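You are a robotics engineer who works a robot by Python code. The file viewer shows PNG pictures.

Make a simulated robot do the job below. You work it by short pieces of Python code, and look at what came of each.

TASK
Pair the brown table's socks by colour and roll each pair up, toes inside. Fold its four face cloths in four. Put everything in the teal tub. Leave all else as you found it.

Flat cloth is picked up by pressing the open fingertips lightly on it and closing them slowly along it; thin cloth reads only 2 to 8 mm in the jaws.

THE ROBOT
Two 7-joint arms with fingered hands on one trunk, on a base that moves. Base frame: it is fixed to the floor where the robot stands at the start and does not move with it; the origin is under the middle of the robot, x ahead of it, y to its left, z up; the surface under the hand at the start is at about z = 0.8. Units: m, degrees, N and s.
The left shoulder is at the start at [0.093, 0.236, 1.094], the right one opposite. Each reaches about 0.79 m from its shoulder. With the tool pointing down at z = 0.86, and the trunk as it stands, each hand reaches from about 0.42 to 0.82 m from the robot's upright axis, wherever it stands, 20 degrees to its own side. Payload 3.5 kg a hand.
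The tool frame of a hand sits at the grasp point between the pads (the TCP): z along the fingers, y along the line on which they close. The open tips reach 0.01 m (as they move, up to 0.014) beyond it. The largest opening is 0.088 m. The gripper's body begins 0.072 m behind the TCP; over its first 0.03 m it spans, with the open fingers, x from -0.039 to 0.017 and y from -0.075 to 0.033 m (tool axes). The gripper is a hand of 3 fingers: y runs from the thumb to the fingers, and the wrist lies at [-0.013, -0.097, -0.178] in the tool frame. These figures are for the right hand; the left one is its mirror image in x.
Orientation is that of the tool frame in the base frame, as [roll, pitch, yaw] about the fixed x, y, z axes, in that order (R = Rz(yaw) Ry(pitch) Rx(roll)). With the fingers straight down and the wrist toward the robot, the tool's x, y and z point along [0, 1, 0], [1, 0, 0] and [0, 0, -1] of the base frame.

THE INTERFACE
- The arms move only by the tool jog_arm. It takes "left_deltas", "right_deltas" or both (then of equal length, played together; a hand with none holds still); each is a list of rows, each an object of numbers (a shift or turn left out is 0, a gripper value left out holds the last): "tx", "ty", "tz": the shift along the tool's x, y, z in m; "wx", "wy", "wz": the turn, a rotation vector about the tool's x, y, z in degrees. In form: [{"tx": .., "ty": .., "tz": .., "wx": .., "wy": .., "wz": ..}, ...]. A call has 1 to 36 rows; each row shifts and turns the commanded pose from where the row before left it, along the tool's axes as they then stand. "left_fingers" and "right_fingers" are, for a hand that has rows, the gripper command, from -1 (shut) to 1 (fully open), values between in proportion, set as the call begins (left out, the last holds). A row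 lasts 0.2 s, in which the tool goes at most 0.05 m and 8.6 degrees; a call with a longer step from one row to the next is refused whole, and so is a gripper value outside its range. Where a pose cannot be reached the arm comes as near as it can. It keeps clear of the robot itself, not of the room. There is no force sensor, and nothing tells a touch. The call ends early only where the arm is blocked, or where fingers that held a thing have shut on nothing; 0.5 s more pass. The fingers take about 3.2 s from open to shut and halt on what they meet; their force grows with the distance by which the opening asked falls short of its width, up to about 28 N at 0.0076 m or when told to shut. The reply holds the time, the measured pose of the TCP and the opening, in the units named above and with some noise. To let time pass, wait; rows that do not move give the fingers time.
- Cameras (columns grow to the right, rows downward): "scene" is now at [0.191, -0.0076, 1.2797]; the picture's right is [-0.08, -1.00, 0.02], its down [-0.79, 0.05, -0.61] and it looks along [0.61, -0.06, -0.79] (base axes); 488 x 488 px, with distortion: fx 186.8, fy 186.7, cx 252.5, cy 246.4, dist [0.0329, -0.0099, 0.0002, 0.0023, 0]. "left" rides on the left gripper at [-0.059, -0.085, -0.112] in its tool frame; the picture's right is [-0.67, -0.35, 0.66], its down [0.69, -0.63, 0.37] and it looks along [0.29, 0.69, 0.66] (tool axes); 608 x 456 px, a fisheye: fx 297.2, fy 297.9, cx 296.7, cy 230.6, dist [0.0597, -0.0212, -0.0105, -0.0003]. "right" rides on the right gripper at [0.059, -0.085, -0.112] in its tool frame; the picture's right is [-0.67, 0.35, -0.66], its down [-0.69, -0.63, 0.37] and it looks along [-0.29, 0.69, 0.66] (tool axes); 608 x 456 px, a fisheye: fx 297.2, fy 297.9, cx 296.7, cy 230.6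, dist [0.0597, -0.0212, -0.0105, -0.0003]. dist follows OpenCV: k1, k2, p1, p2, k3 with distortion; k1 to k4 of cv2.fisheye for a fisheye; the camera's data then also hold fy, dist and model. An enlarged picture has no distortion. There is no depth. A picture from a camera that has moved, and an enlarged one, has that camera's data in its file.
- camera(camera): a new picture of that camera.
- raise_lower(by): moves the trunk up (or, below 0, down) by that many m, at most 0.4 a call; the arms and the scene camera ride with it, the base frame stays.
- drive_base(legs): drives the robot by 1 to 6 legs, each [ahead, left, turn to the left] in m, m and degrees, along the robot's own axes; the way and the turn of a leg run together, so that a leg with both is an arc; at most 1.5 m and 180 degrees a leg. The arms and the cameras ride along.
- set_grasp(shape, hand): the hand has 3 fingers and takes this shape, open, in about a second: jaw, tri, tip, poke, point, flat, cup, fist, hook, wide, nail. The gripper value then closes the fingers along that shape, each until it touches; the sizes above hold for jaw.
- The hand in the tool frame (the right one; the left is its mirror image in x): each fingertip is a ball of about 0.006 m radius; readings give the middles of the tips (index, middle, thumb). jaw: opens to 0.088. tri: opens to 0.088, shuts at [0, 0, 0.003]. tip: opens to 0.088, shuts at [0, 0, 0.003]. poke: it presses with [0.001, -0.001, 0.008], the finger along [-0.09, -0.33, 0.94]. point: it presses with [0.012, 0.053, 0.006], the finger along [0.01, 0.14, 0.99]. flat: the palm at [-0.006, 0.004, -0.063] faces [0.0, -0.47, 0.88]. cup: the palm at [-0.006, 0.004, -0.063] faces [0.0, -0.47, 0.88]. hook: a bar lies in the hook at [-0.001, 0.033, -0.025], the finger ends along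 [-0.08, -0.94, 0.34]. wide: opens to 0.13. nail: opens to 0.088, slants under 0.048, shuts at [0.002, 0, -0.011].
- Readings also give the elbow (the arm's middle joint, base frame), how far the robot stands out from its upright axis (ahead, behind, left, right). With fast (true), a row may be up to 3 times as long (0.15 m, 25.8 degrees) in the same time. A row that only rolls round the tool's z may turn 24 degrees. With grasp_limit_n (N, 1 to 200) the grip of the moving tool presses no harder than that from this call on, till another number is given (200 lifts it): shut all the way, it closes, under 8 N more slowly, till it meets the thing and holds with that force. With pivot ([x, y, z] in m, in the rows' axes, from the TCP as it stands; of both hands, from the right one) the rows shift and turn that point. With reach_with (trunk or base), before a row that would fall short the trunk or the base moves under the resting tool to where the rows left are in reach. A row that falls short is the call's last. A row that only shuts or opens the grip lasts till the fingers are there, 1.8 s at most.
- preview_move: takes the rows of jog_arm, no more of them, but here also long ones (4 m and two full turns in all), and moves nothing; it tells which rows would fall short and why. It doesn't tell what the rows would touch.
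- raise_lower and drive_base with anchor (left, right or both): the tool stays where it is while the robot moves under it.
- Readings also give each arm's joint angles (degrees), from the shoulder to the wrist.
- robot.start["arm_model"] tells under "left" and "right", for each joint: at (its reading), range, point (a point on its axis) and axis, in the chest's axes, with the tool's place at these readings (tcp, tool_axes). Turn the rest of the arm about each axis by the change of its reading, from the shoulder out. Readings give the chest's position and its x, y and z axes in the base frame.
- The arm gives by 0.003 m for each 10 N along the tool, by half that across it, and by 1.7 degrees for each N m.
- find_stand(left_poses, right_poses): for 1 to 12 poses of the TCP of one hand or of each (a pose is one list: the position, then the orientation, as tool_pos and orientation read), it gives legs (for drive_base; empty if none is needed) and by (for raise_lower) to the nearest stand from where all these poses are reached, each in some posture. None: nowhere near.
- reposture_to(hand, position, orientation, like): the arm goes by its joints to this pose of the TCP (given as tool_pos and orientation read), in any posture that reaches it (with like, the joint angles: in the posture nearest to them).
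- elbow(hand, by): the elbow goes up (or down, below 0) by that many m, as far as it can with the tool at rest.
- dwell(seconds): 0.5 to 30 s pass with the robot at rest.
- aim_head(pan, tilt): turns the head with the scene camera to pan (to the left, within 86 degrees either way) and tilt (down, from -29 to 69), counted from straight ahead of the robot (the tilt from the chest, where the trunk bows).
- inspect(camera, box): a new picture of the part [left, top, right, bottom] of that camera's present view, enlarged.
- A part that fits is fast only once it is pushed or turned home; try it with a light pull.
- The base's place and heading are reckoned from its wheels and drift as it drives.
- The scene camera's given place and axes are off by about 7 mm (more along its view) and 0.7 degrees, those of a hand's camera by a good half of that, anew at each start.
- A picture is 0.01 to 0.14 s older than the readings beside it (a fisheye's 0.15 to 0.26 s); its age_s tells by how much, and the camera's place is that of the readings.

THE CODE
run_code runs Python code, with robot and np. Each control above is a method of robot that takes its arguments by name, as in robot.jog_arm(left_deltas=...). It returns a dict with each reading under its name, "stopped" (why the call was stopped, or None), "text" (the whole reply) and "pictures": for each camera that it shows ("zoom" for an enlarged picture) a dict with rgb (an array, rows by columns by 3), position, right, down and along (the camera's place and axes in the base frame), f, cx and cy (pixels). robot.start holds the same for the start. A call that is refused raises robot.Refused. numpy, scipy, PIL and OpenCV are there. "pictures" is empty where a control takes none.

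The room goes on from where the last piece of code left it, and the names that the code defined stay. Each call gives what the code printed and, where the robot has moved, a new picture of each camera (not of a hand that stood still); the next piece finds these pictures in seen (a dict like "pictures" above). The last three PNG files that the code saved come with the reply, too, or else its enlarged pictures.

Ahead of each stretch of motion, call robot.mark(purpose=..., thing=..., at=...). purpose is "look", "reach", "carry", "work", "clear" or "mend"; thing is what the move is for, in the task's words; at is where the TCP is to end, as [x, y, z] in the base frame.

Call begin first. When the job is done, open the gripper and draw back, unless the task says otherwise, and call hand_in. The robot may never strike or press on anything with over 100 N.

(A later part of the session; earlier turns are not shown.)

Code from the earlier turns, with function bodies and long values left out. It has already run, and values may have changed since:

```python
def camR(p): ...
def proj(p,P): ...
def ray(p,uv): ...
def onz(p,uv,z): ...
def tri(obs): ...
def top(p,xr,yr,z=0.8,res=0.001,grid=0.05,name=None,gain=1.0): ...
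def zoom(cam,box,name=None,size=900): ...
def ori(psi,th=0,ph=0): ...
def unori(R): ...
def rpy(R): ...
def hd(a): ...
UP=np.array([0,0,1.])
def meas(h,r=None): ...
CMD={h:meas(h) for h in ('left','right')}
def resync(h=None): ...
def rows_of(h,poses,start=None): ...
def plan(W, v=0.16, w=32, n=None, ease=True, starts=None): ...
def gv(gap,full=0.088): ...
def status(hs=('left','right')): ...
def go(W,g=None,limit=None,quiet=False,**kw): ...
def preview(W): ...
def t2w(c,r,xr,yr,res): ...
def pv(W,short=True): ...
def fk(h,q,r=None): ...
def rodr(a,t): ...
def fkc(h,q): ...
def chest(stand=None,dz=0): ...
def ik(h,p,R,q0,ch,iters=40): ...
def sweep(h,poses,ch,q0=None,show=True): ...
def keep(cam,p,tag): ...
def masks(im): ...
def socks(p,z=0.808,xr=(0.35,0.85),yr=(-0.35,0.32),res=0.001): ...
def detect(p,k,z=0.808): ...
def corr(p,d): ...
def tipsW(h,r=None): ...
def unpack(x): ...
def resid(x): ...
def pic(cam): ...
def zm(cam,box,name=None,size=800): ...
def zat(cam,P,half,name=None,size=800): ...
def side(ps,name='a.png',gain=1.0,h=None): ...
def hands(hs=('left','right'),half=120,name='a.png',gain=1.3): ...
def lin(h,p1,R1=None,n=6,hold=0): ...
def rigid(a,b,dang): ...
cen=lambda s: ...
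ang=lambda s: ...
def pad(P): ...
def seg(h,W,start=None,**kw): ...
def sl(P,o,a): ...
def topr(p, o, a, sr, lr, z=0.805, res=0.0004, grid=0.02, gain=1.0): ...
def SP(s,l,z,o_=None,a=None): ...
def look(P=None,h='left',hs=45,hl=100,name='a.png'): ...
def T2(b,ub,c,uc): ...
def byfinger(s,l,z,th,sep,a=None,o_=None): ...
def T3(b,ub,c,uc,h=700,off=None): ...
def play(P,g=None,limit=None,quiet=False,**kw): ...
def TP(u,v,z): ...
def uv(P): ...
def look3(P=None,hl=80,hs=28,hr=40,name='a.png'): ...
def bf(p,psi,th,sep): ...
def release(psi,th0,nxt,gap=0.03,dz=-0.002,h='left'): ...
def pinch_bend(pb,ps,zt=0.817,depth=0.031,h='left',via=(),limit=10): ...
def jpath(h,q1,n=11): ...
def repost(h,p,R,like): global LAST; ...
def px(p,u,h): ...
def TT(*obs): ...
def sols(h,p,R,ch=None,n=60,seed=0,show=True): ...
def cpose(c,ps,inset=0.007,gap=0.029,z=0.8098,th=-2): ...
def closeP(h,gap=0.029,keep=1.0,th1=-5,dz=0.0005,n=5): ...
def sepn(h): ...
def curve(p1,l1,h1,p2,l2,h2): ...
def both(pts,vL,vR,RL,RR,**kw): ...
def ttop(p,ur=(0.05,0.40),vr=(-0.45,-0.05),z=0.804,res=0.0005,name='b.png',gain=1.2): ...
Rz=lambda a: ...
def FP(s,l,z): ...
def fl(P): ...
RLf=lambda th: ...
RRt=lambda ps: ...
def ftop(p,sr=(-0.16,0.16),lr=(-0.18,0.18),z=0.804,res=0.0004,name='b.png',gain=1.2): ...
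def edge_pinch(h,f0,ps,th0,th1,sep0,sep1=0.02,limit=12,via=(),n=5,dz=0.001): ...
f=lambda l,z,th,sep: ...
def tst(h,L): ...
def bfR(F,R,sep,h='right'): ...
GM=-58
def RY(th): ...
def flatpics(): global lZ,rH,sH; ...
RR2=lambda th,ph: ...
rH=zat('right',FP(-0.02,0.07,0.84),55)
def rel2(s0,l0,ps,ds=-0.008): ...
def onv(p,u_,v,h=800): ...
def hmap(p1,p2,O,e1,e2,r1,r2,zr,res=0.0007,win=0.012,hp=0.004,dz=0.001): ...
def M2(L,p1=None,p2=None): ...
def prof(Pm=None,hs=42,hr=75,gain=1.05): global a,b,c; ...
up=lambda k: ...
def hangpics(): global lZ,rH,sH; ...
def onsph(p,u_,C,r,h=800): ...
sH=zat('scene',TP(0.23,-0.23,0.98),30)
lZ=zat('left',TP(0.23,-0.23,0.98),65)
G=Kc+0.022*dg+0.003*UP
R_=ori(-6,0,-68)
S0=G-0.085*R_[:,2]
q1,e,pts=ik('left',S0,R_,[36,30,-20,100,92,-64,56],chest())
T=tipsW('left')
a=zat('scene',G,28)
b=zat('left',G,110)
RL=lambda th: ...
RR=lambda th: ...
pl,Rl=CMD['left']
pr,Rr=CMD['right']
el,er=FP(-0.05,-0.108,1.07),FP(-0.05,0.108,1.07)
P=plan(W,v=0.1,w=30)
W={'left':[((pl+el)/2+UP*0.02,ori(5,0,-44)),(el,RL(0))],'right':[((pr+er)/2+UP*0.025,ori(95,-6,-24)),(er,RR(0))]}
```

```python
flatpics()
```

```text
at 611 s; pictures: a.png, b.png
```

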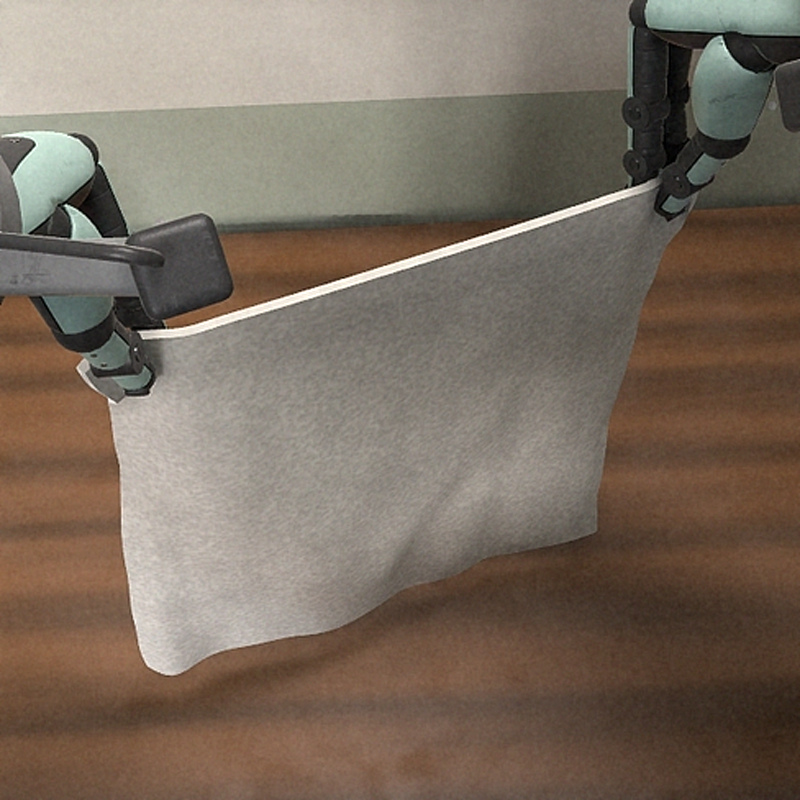

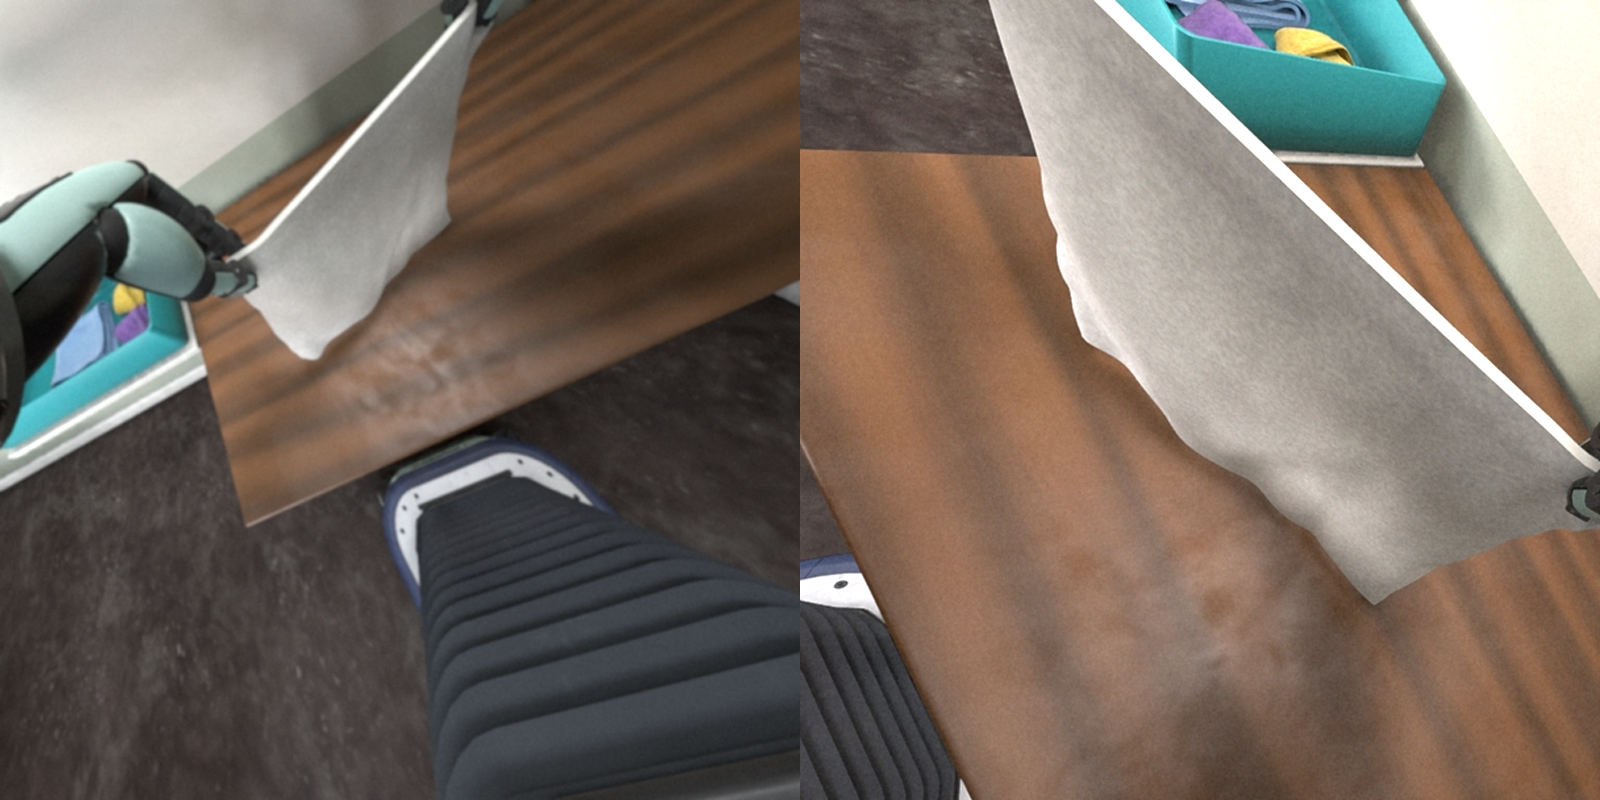

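```python
X,e=TT((sH,(597,533),800),(rH,(575,603),800)); print('br',fl(X),e)
X,e=TT((sH,(168,675),800),(lZ,(315,360),800)); print('bl',fl(X),e)
for u_ in [(122,520),(128,590),(143,655),(168,675),(215,655),(270,640),(330,632),(400,590)]:
    d=ray(sH,px(sH,[u_],800))[0]; o=np.asarray(sH['position']); n=hd(GM+90); t=((FP(-0.05,0,0)-o)@n)/(d@n); print(u_,fl(o+t*d))
a=zat('scene',FP(-0.05,-0.1,0.87),22); b=zat('left',FP(-0.05,-0.1,0.87),50); c=zat('right',FP(-0.05,-0.1,0.87),40); side([a,b],'a.png',1.05,h=800); side([c],'b.png',1.0,h=600)
```

```text
br [[-0.0656  0.1126  0.8227]] 0.0002370242615179704
bl [[-0.0505 -0.1244  0.8261]] 0.00028048430003610144
(122, 520) [[-0.05  -0.125  0.97 ]]
(128, 590) [[-0.05   -0.1306  0.9163]]
(143, 655) [[-0.05   -0.1326  0.8545]]
(168, 675) [[-0.05   -0.1241  0.8249]]
(215, 655) [[-0.05   -0.0997  0.826 ]]
(270, 640) [[-0.05   -0.071   0.8184]]
(330, 632) [[-0.05   -0.0383  0.8003]]
(400, 590) [[-0.05    0.0021  0.8154]]
at 612 s; pictures: a.png, b.png
```

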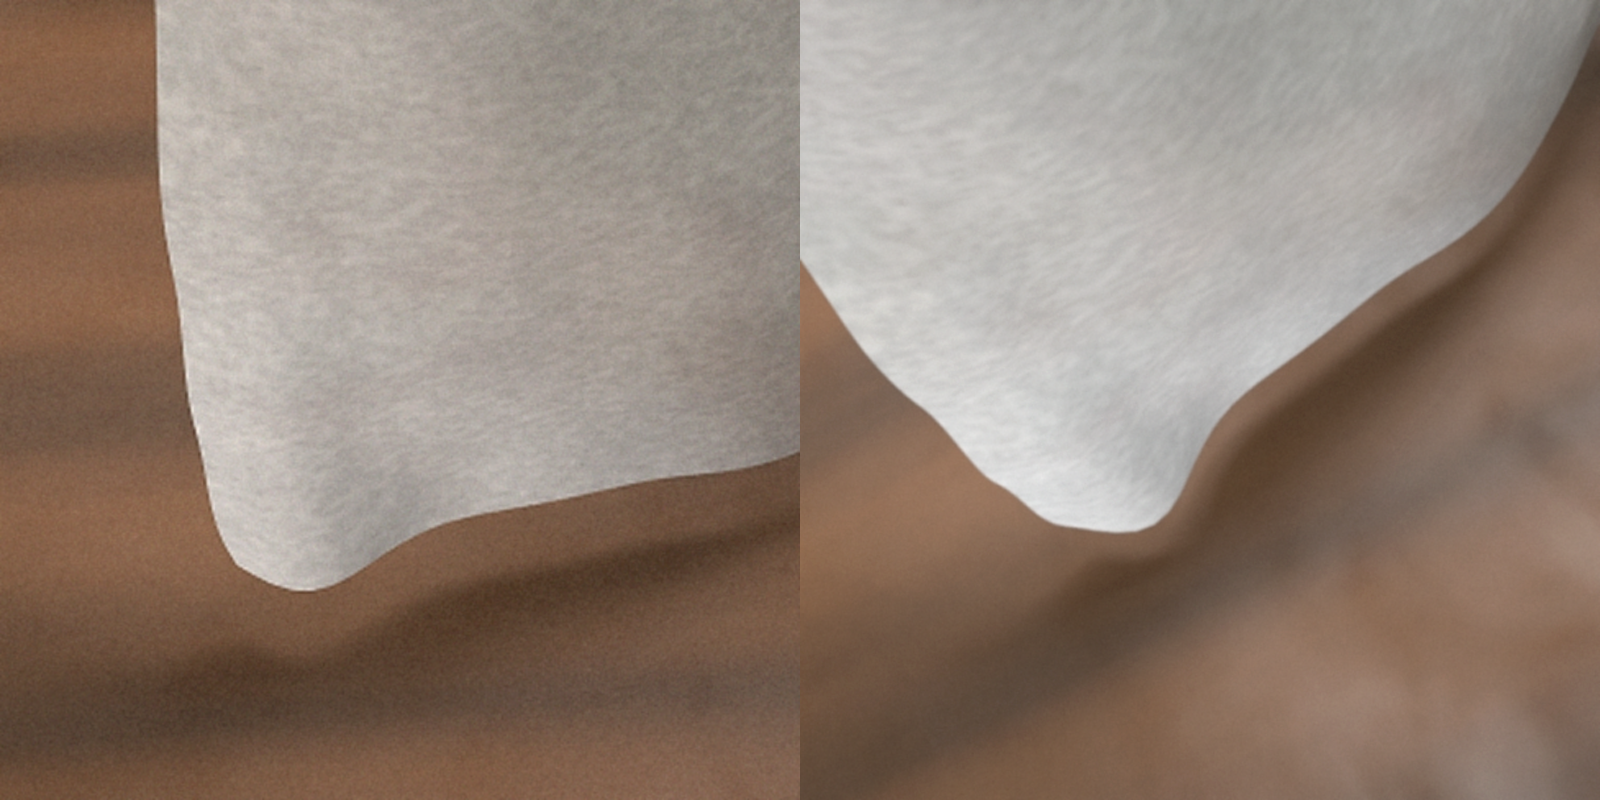

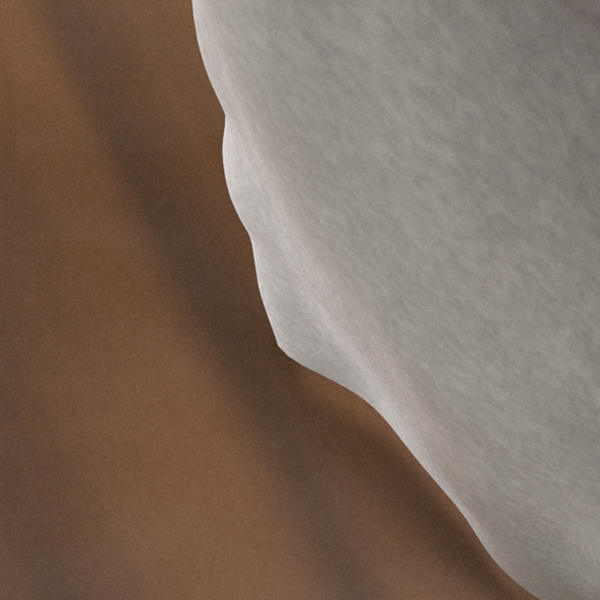

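```python
def both(L,dl=0.108,l0=0.0):
    return {'left':[(FP(s,l0-dl,z),RL(th)) for s,z,th in L],'right':[(FP(s,l0+dl,z),RR(th)) for s,z,th in L]}
W=both([(-0.082,1.064,0),(-0.082,1.050,0),(-0.04,1.031,2),(0.038,0.972,5),(0.118,0.905,5)])
P=plan(W,v=[0.07,0.05,0.08,0.1,0.1]); t=pv(P); print(t[:200])
if t.startswith('every'):
    robot.mark(purpose='work',thing='white face cloth',at=W['right'][-1][0].tolist())
    play(P,limit=12); print(sepn('left'),sepn('right'))
    sH=zat('scene',FP(0,0,0.82),60); side([sH],'a.png',1.1,h=800); ftop(sH)
```

```text
every row is in reach
left pos [0.6114 0.2008 0.9048] ypr [ 16.    4.7 -15.3] err mm [-1.1  0.3 -0.2] deg 0.2 gap 0.0 tips [[-0.0076, 0.0031, 0.004], [0.0099, 0.0016, 0.0042], [-0.0008, -0.0089, 0.0044]] elb [0.304, 0.431, 1.108] q [66, 51, -64, 101, 69, -73, 98]
right pos [0.7264 0.0171 0.9052] ypr [35.9  4.8  5.3] err mm [-0.5 -0.2  0.2] deg 0.2 gap 0.0 tips [[0.0063, 0.0029, 0.0041], [-0.0107, 0.0005, 0.0042], [-0.0003, -0.006, 0.0028]] elb [0.492, -0.2779, 1.076] q [66, 33, -49, 72, 78, -75, 44]
t 615.9 stopped None
wall 17 s
(array([13.8, 15. ]), 0.0) (array([11.2, 12.3]), 0.0)
at 616 s; pictures: scene, right, left, a.png, b.png
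```

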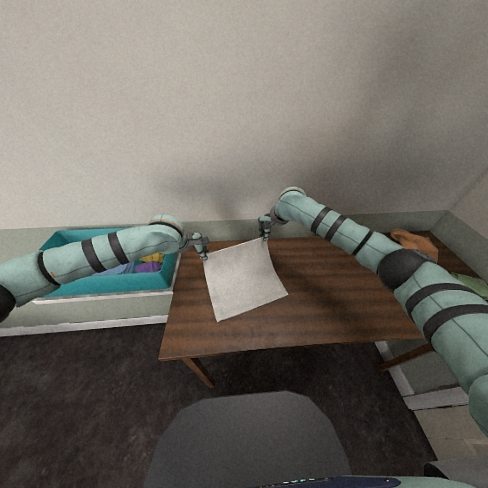

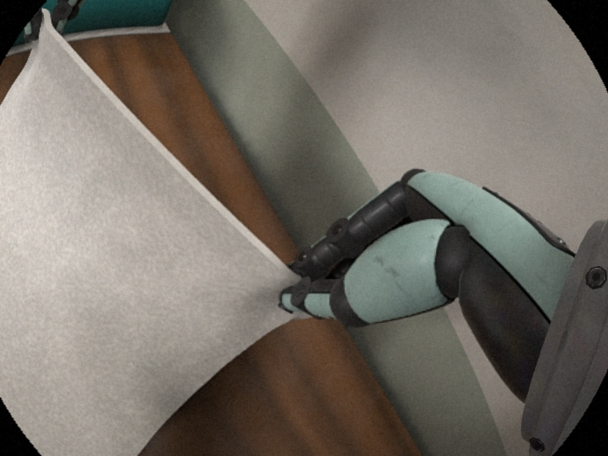

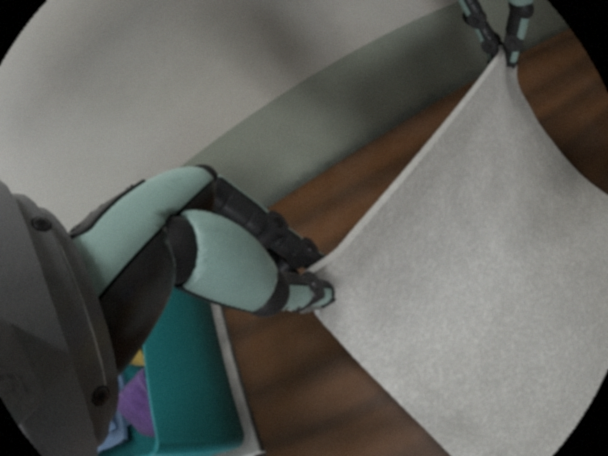

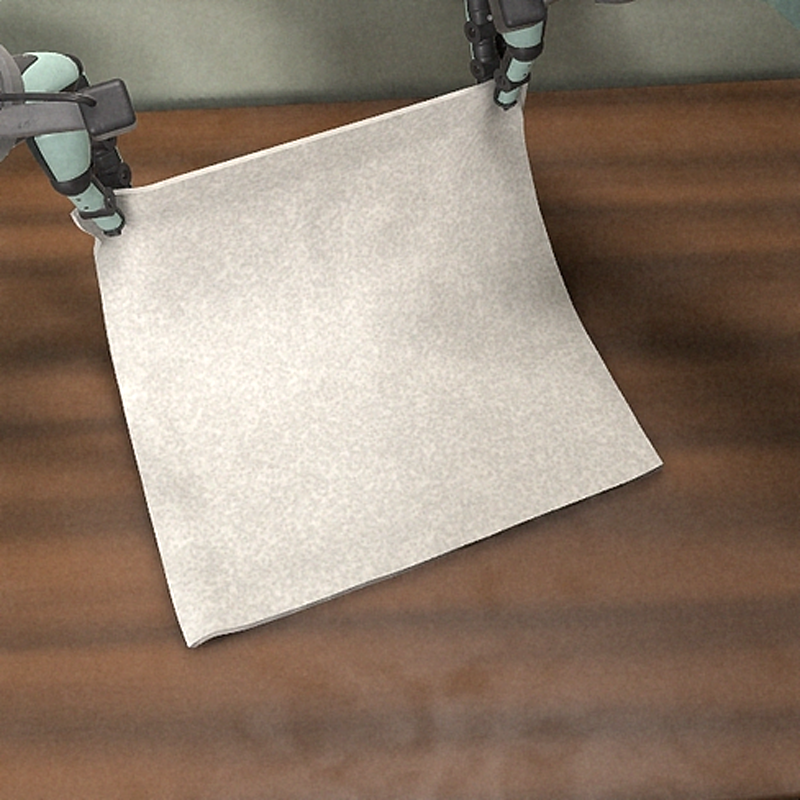

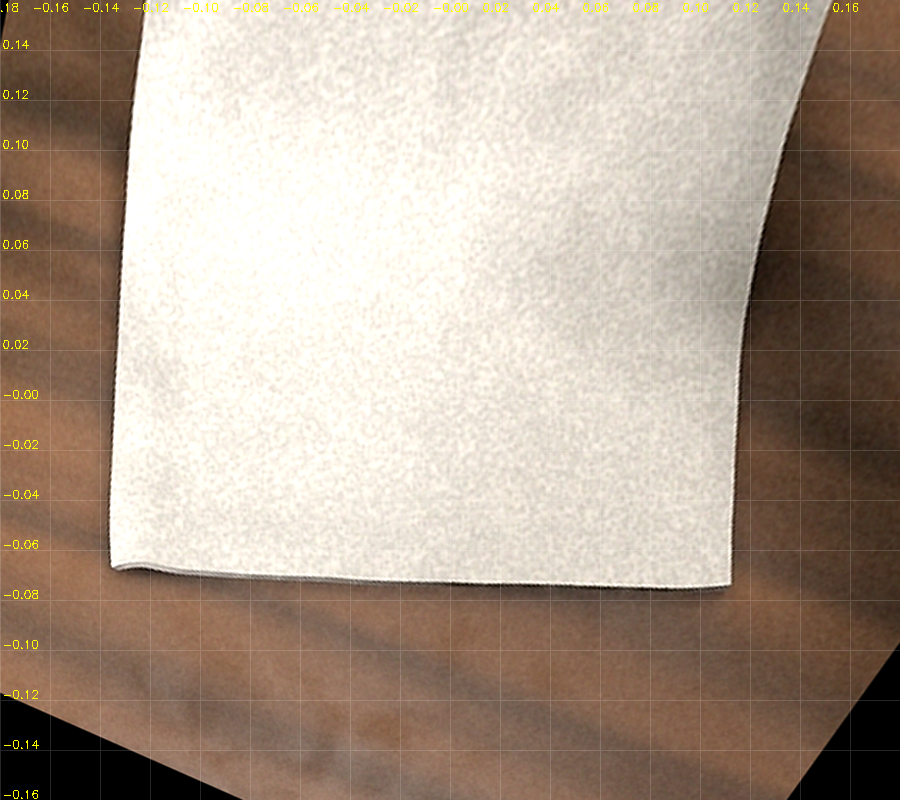

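```python
l0=-0.0095
W=both([(0.06,0.878,-4),(0.0,0.852,-14)],l0=l0*0.7)
W['left'].append((FP(-0.052,l0-0.108,0.824),RL(-23))); W['right'].append((FP(-0.060,l0+0.108,0.824),RR(-23)))
P=plan(W,v=0.085,w=20); t=pv(P); print(t[:200])
if t.startswith('every'):
    robot.mark(purpose='work',thing='white face cloth',at=W['right'][-1][0].tolist())
    play(P,limit=12); print(sepn('left'),sepn('right'))
    sH=zat('scene',FP(-0.02,0,0.82),60); hands(half=130,gain=1.1); ftop(sH)
```

```text
every row is in reach
left pos [0.4633 0.1183 0.8245] ypr [ 14.7 -21.8  -7.5] err mm [ 0.  -0.2  0.5] deg 0.3 gap 0.0 tips [[-0.0079, 0.0039, 0.0036], [0.01, 0.0044, 0.0045], [-0.0008, -0.0089, 0.0044]] elb [0.238, 0.393, 0.975] q [41, 38, -80, 126, 14, -108, 132]
right pos [ 0.5705 -0.0699  0.8241] ypr [ 36.  -22.9   3.4] err mm [-0.4 -1.   0.1] deg 0.3 gap 0.0 tips [[0.0063, 0.0029, 0.0041], [-0.0107, 0.0005, 0.0042], [-0.0003, -0.006, 0.0028]] elb [0.322, -0.436, 0.966] q [18, 48, -41, 119, 17, -47, 60]
t 619.5 stopped None
wall 14 s
(array([14.7, 17.1]), 0.0) (array([11.2, 12.3]), 0.0)
at 620 s; pictures: scene, right, left, a.png, b.png
```

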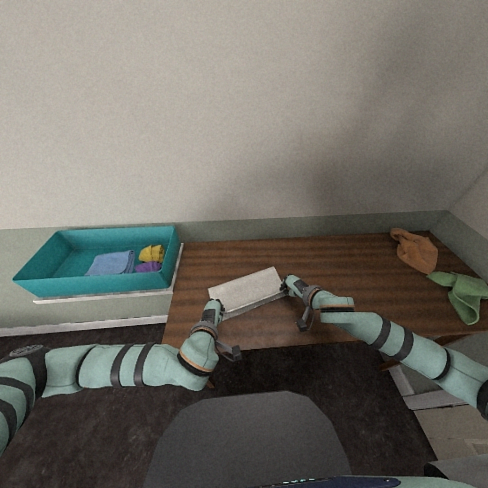

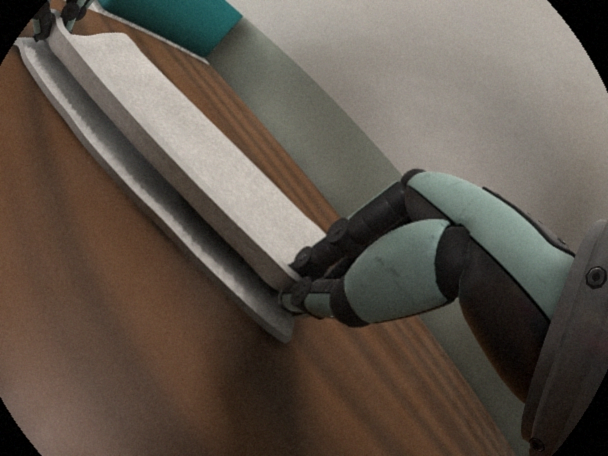

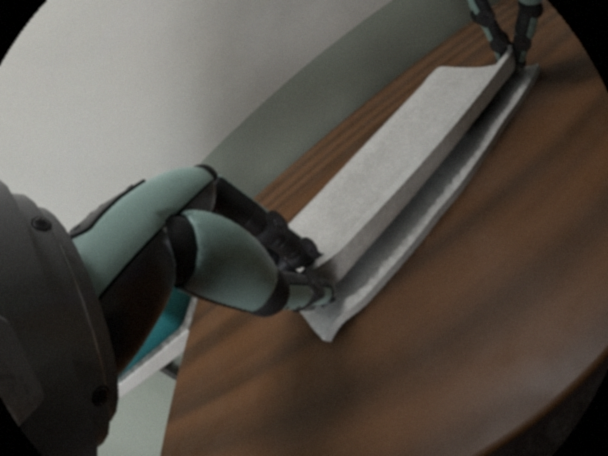

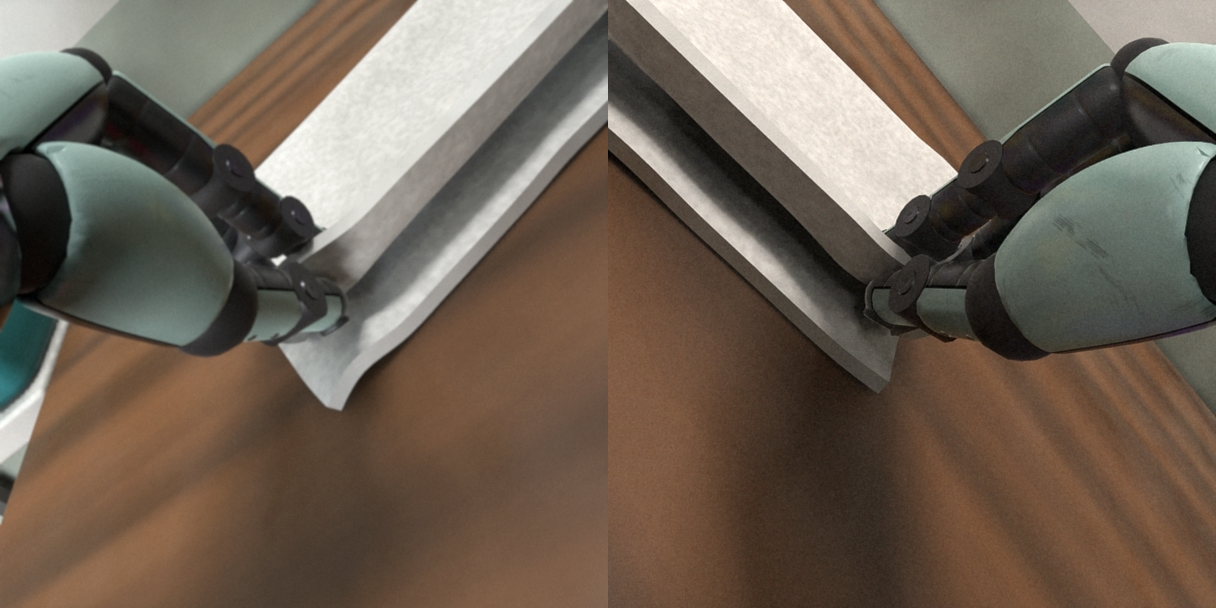

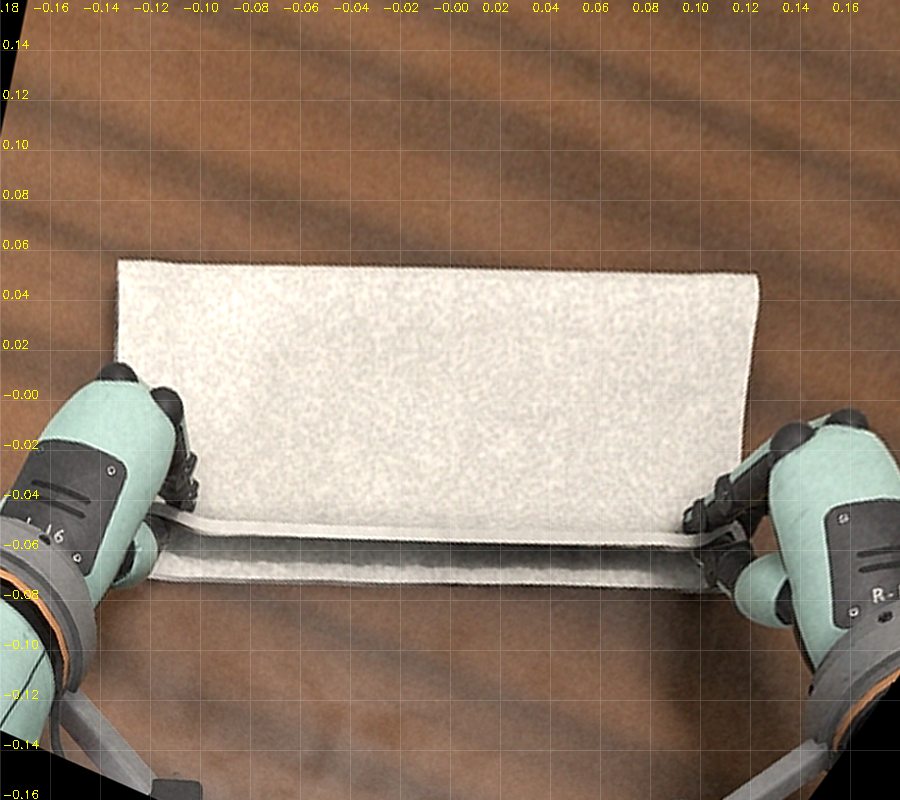

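```python
sO=zat('scene',np.array([0.83,-0.60,0.81]),34); sG=zat('scene',np.array([0.67,-0.66,0.81]),36)
side([sO,sG],'a.png',1.45,h=800)
sOG=zat('scene',np.array([0.77,-0.63,0.81]),56)
top(sOG,(0.52,1.02),(-0.85,-0.45),z=0.804,res=0.0006,name='b.png',gain=1.5)
```

```text
at 620 s; pictures: a.png, b.png
```

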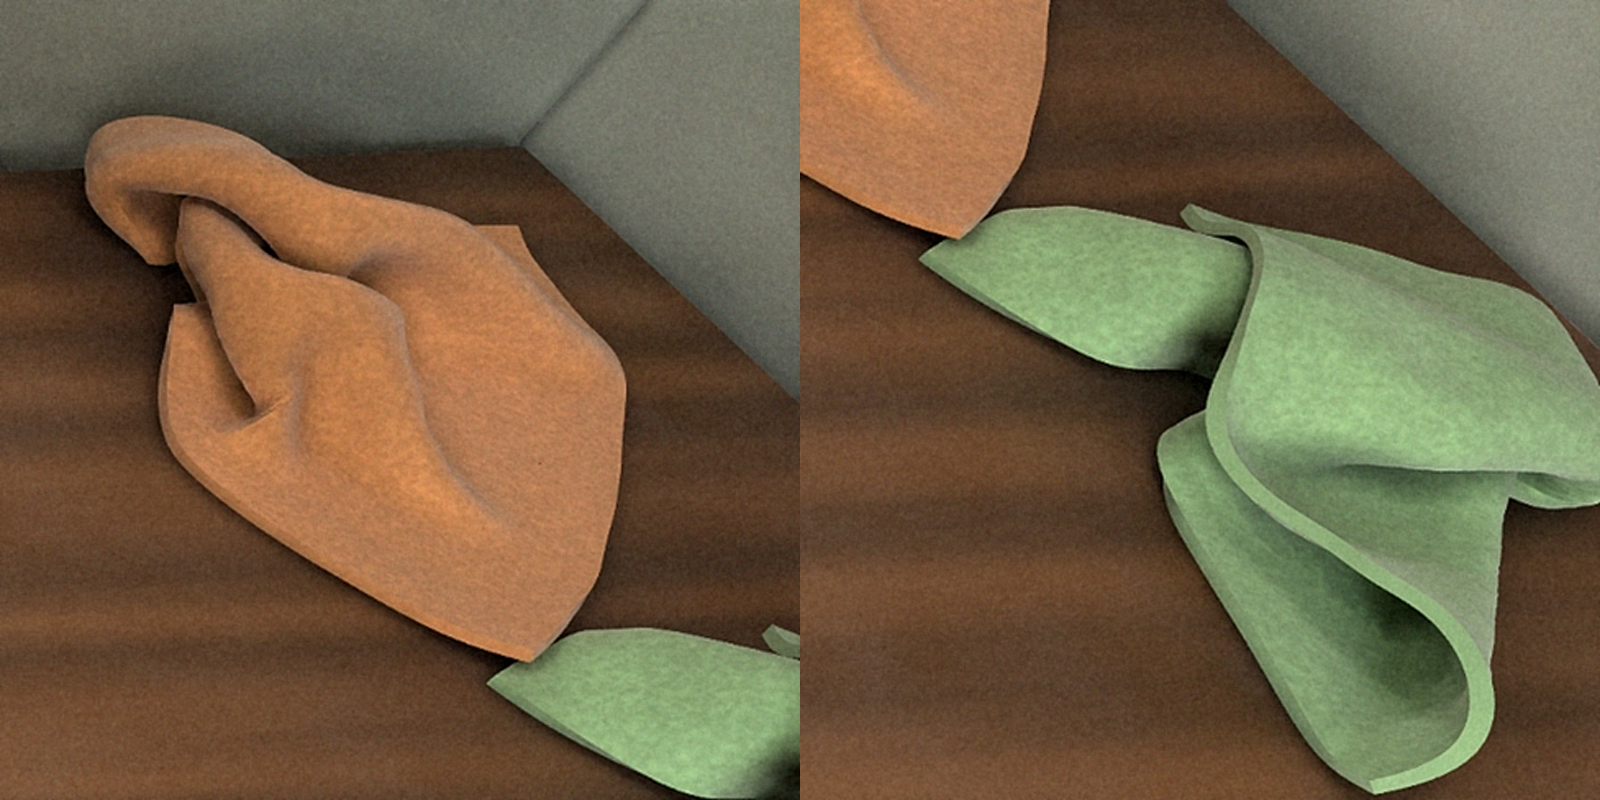

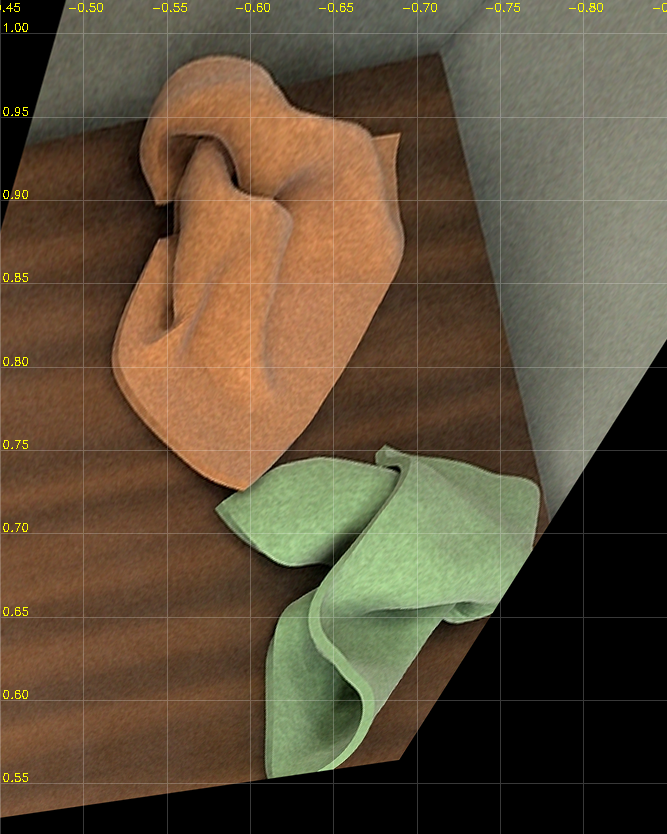

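```python
def release1(right_to,left_to=None):
    pl,Rl=CMD['left']; pr,Rr=CMD['right']; ds=hd(GM+90)
    PL=[(pl-0.001*k*ds,Rl) for k in range(1,6)]; PR=[(pr-0.001*k*ds,Rr) for k in range(1,6)]
    WL=[(PL[-1][0]-0.018*ds+UP*0.012,RL(-22)),(PL[-1][0]-0.022*ds+UP*0.05,RL(-16)),(FP(-0.045,-0.05,0.925),ori(-18,-6,-4)),left_to or (FP(-0.015,0.07,0.90),ori(-55,2))]
    WR=[(PR[-1][0]-0.018*ds+UP*0.012,RR(-22)),(PR[-1][0]-0.022*ds+UP*0.05+0.01*hd(GM),RR(-17))]+right_to
    A=seg('left',WL,start=PL[-1],v=[0.06,0.09,0.11,0.11],w=26); B=seg('right',WR,start=PR[-1],v=[0.06,0.09]+[0.2]*len(right_to),w=26)
    return pad({'left':PL+A,'right':PR+B})
P=release1([(np.array([0.62,-0.30,0.95]),ori(18,-10)),(np.array([0.715,-0.575,0.93]),ori(3,-4))])
t=pv(P); print(len(P['left']),t[:300])
print([round(float(np.linalg.norm(x[0]-y[0])),2) for x,y in zip(P['left'],P['right'])])
if t.startswith('every'):
    robot.mark(purpose='clear',thing='white face cloth',at=P['left'][-1][0].tolist())
    play(P,g={'left':gv(0.032),'right':gv(0.029)})
    sH=zat('scene',FP(-0.02,0,0.82),60); lZ=zat('left',FP(-0.01,0.06,0.81),150); side([sH,lZ],'a.png',1.05,h=800); ftop(sH)
```

```text
24 every row is in reach
[0.22, 0.22, 0.22, 0.22, 0.22, 0.22, 0.21, 0.22, 0.22, 0.23, 0.24, 0.27, 0.3, 0.33, 0.36, 0.39, 0.42, 0.44, 0.47, 0.49, 0.51, 0.54, 0.56, 0.57]
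left pos [ 0.5937 -0.0213  0.9006] ypr [-55.1   2.   -0.1] err mm [-0.3 -0.4  0.6] deg 0.1 gap 0.0327 tips [[-0.005, 0.0214, 0.0033], [0.0085, 0.022, 0.0029], [-0.0002, -0.0232, 0.0029]] elb [0.385, 0.297, 1.098] q [76, 23, -69, 83, 86, -63, 24]
right pos [ 0.7142 -0.5759  0.9305] ypr [ 2.9 -4.  -0.1] err mm [-0.8 -0.9  0.5] deg 0.1 gap 0.0284 tips [[0.0052, 0.0217, 0.0042], [-0.0087, 0.0212, 0.0027], [-0.0002, -0.0206, 0.0018]] elb [0.326, -0.527, 1.149] q [20, 85, -21, 63, 112, -48, -3]
t 625.6 stopped None
wall 11 s
at 626 s; pictures: scene, right, left, a.png, b.png
```

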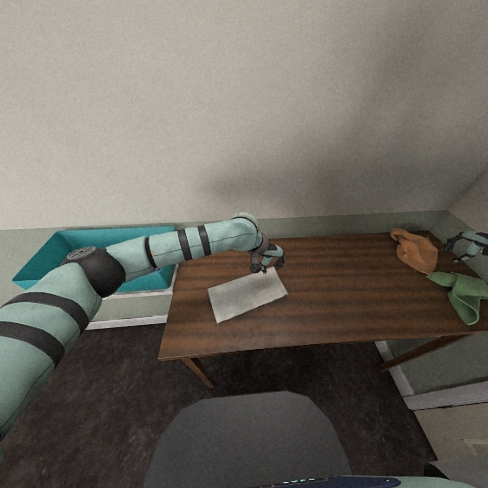

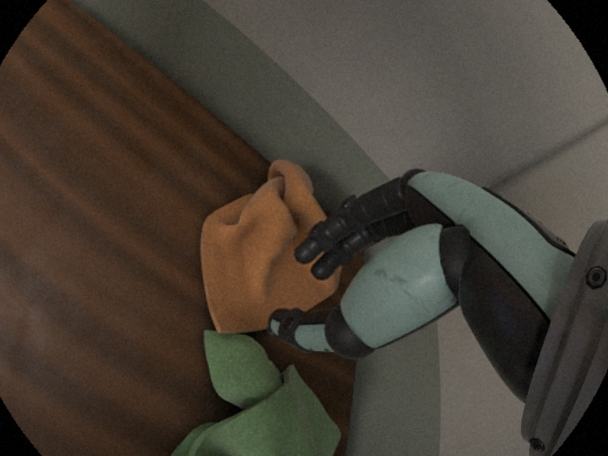

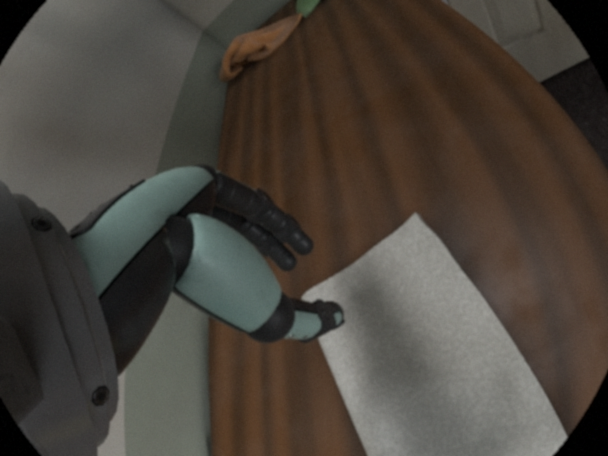

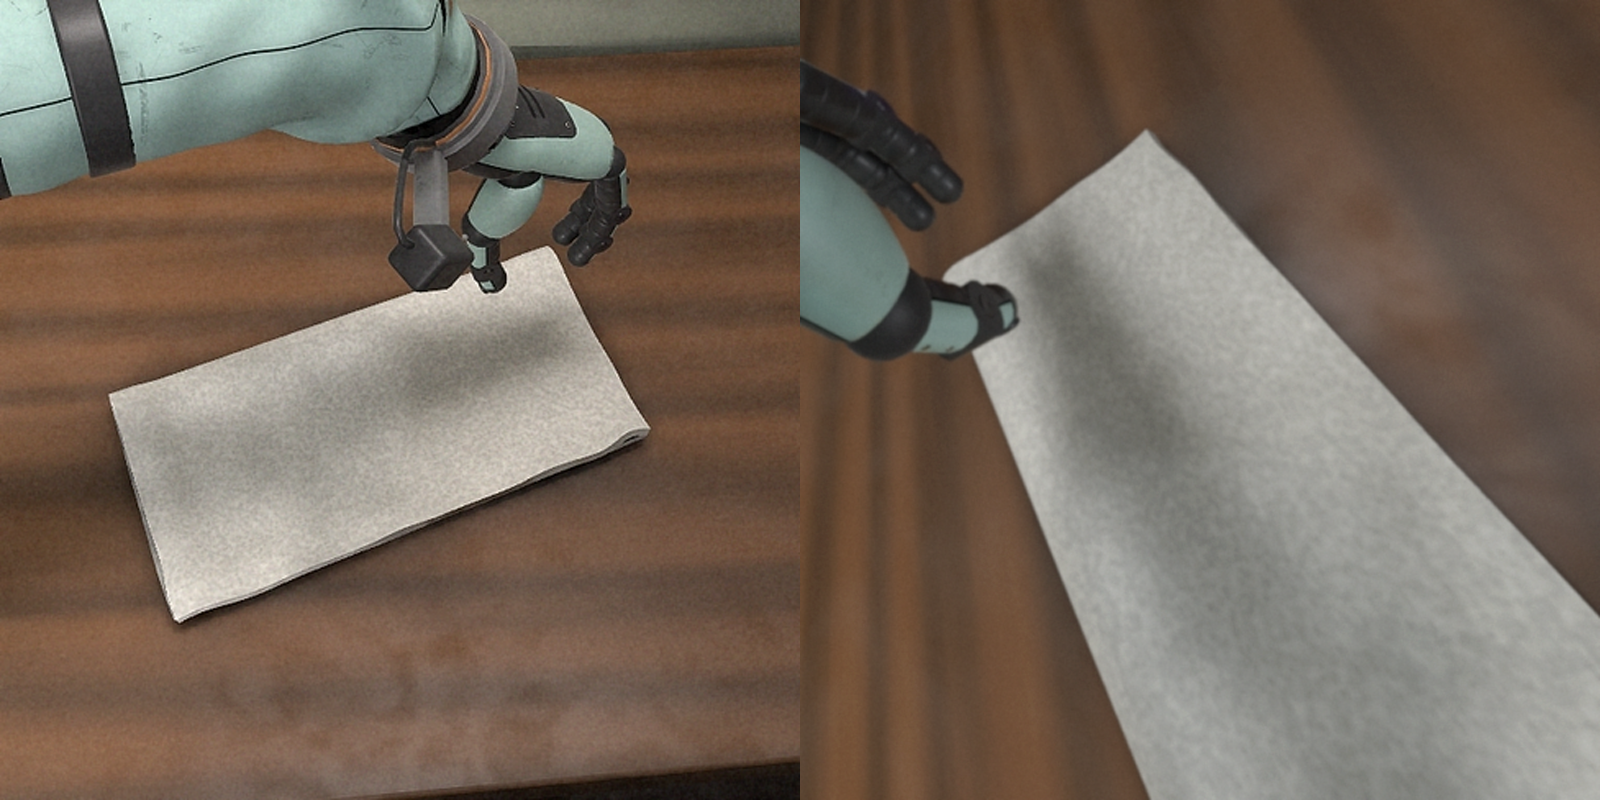

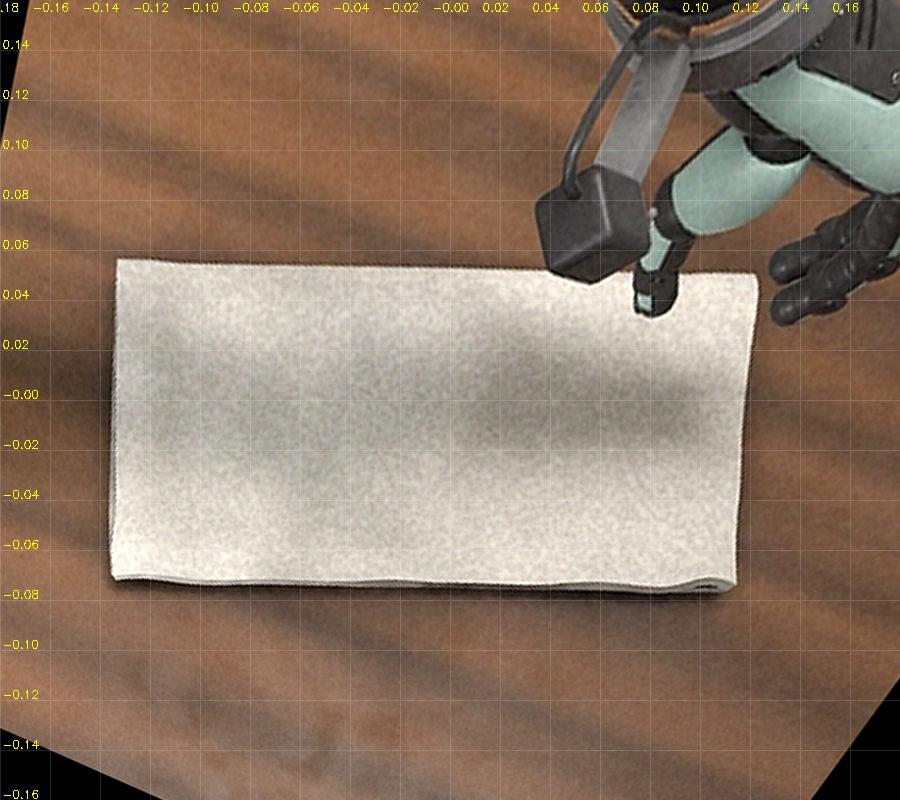

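```python
robot.mark(purpose='reach',thing='white face cloth',at=FP(-0.015,0.10,0.812).tolist())
edge_pinch('left',FP(-0.015,0.116+0.008,0.807),GM,6,10,0.044)
a=zat('scene',FP(-0.01,0.09,0.82),30); b=zat('left',meas('left')[0],130); side([a,b],'a.png',1.05,h=800)
```

```text
down [ 0.0001 -0.0005  0.0005] [[0.6181, -0.0693, 0.8072], [0.6299, -0.0627, 0.8076], [0.5998, -0.0302, 0.8119]]
left pos [ 0.6059 -0.0395  0.8141] ypr [-58.   10.1  -0.1] err mm [ 1.  -1.1  1.4] deg 0.1 gap 0.0 tips [[-0.0067, 0.0063, 0.0049], [0.01, 0.0047, 0.0048], [-0.0003, -0.0107, 0.0043]] elb [0.385, 0.227, 1.066] q [74, 8, -72, 59, 88, -63, 9]
t 629.3 stopped None
wall 6 s
(array([18.2, 18.5]), 0.0)
at 630 s; pictures: scene, left, a.png
```

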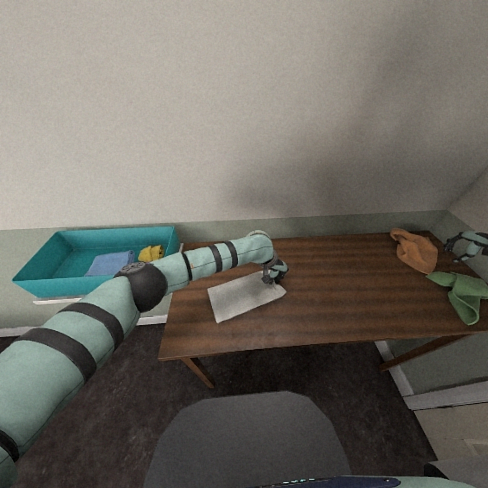

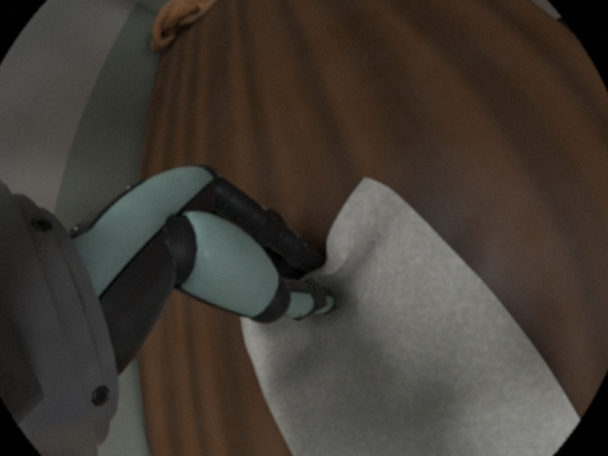

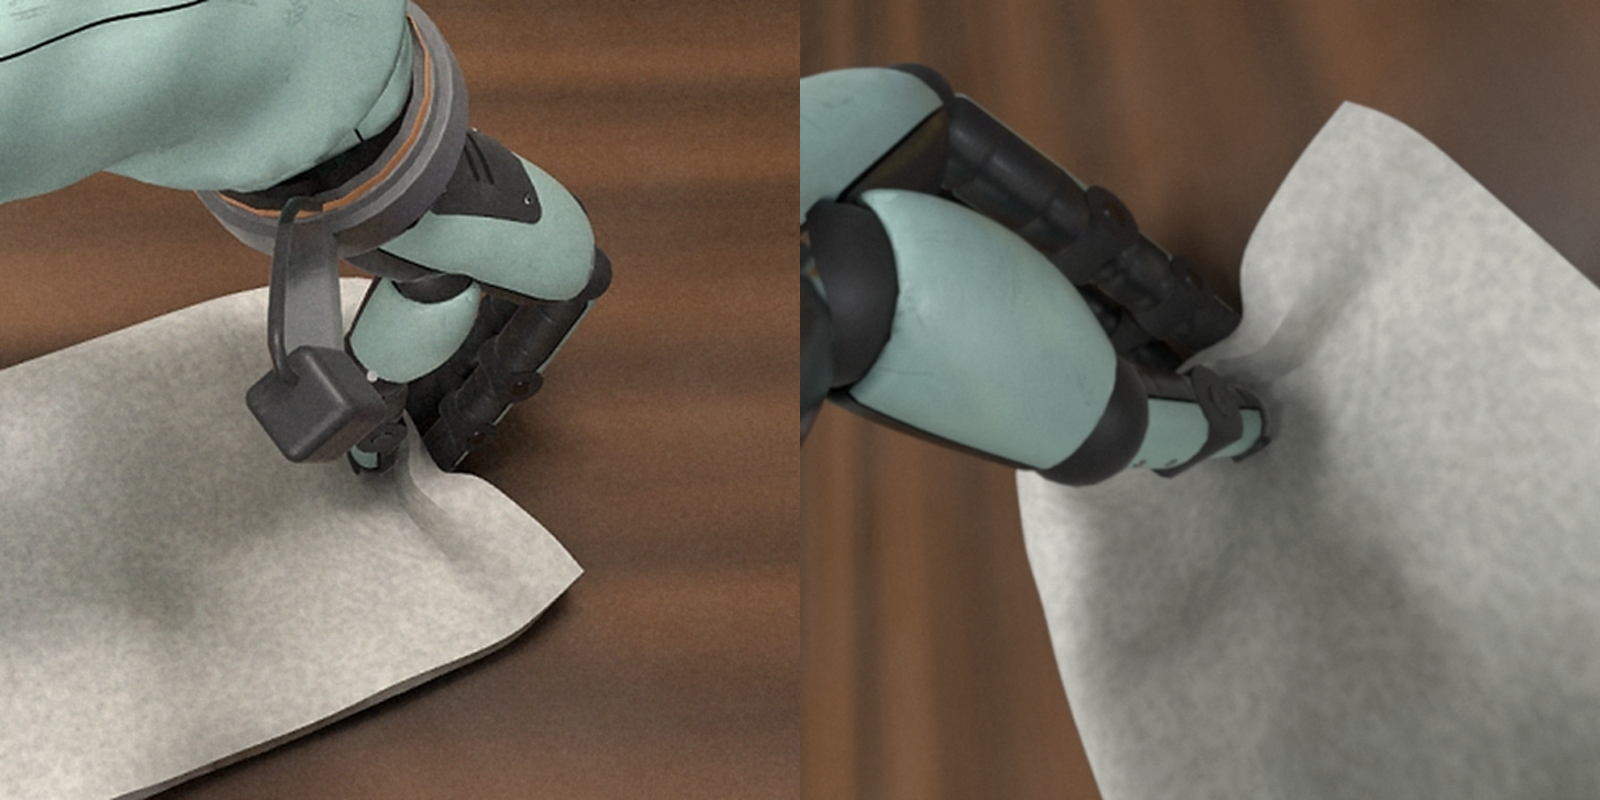

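```python
def fold2(s0,s1,l_far,l_end):
    L=[(l_far-0.02,0.828,6),(l_far-0.042,0.862,-4),(l_far-0.083,0.884,-13),(l_far-0.138,0.88,-21),(l_end+0.042,0.856,-27),(l_end,0.836,-29)]
    return {'left':[(FP(s0+(s1-s0)*(l_far-l)/(l_far-l_end),l,z),ori(GM,th)) for l,z,th in L]}
W=fold2(-0.015,-0.009,0.116,-0.119); P=plan(W,v=0.09,w=24); t=pv(P); print(t[:200])
if t.startswith('every'):
    robot.mark(purpose='work',thing='white face cloth',at=W['left'][-1][0].tolist())
    play(P); print(sepn('left'))
    a=zat('scene',FP(-0.01,-0.07,0.82),36); b=zat('left',meas('left')[0],150); side([a,b],'a.png',1.05,h=800); ftop(a)
```

```text
every row is in reach
left pos [0.4982 0.1428 0.8362] ypr [-58.  -29.2   0.1] err mm [-0.7  0.2  0.2] deg 0.2 gap 0.0 tips [[-0.0011, 0.0062, 0.0044], [0.0093, 0.0044, 0.0038], [0.0009, -0.0099, 0.003]] elb [0.187, 0.454, 1.014] q [34, 54, -53, 106, 110, -25, -49]
t 633.4 stopped None
wall 15 s
(array([16.3, 16.6]), 0.0)
at 633 s; pictures: scene, left, a.png, b.png
```

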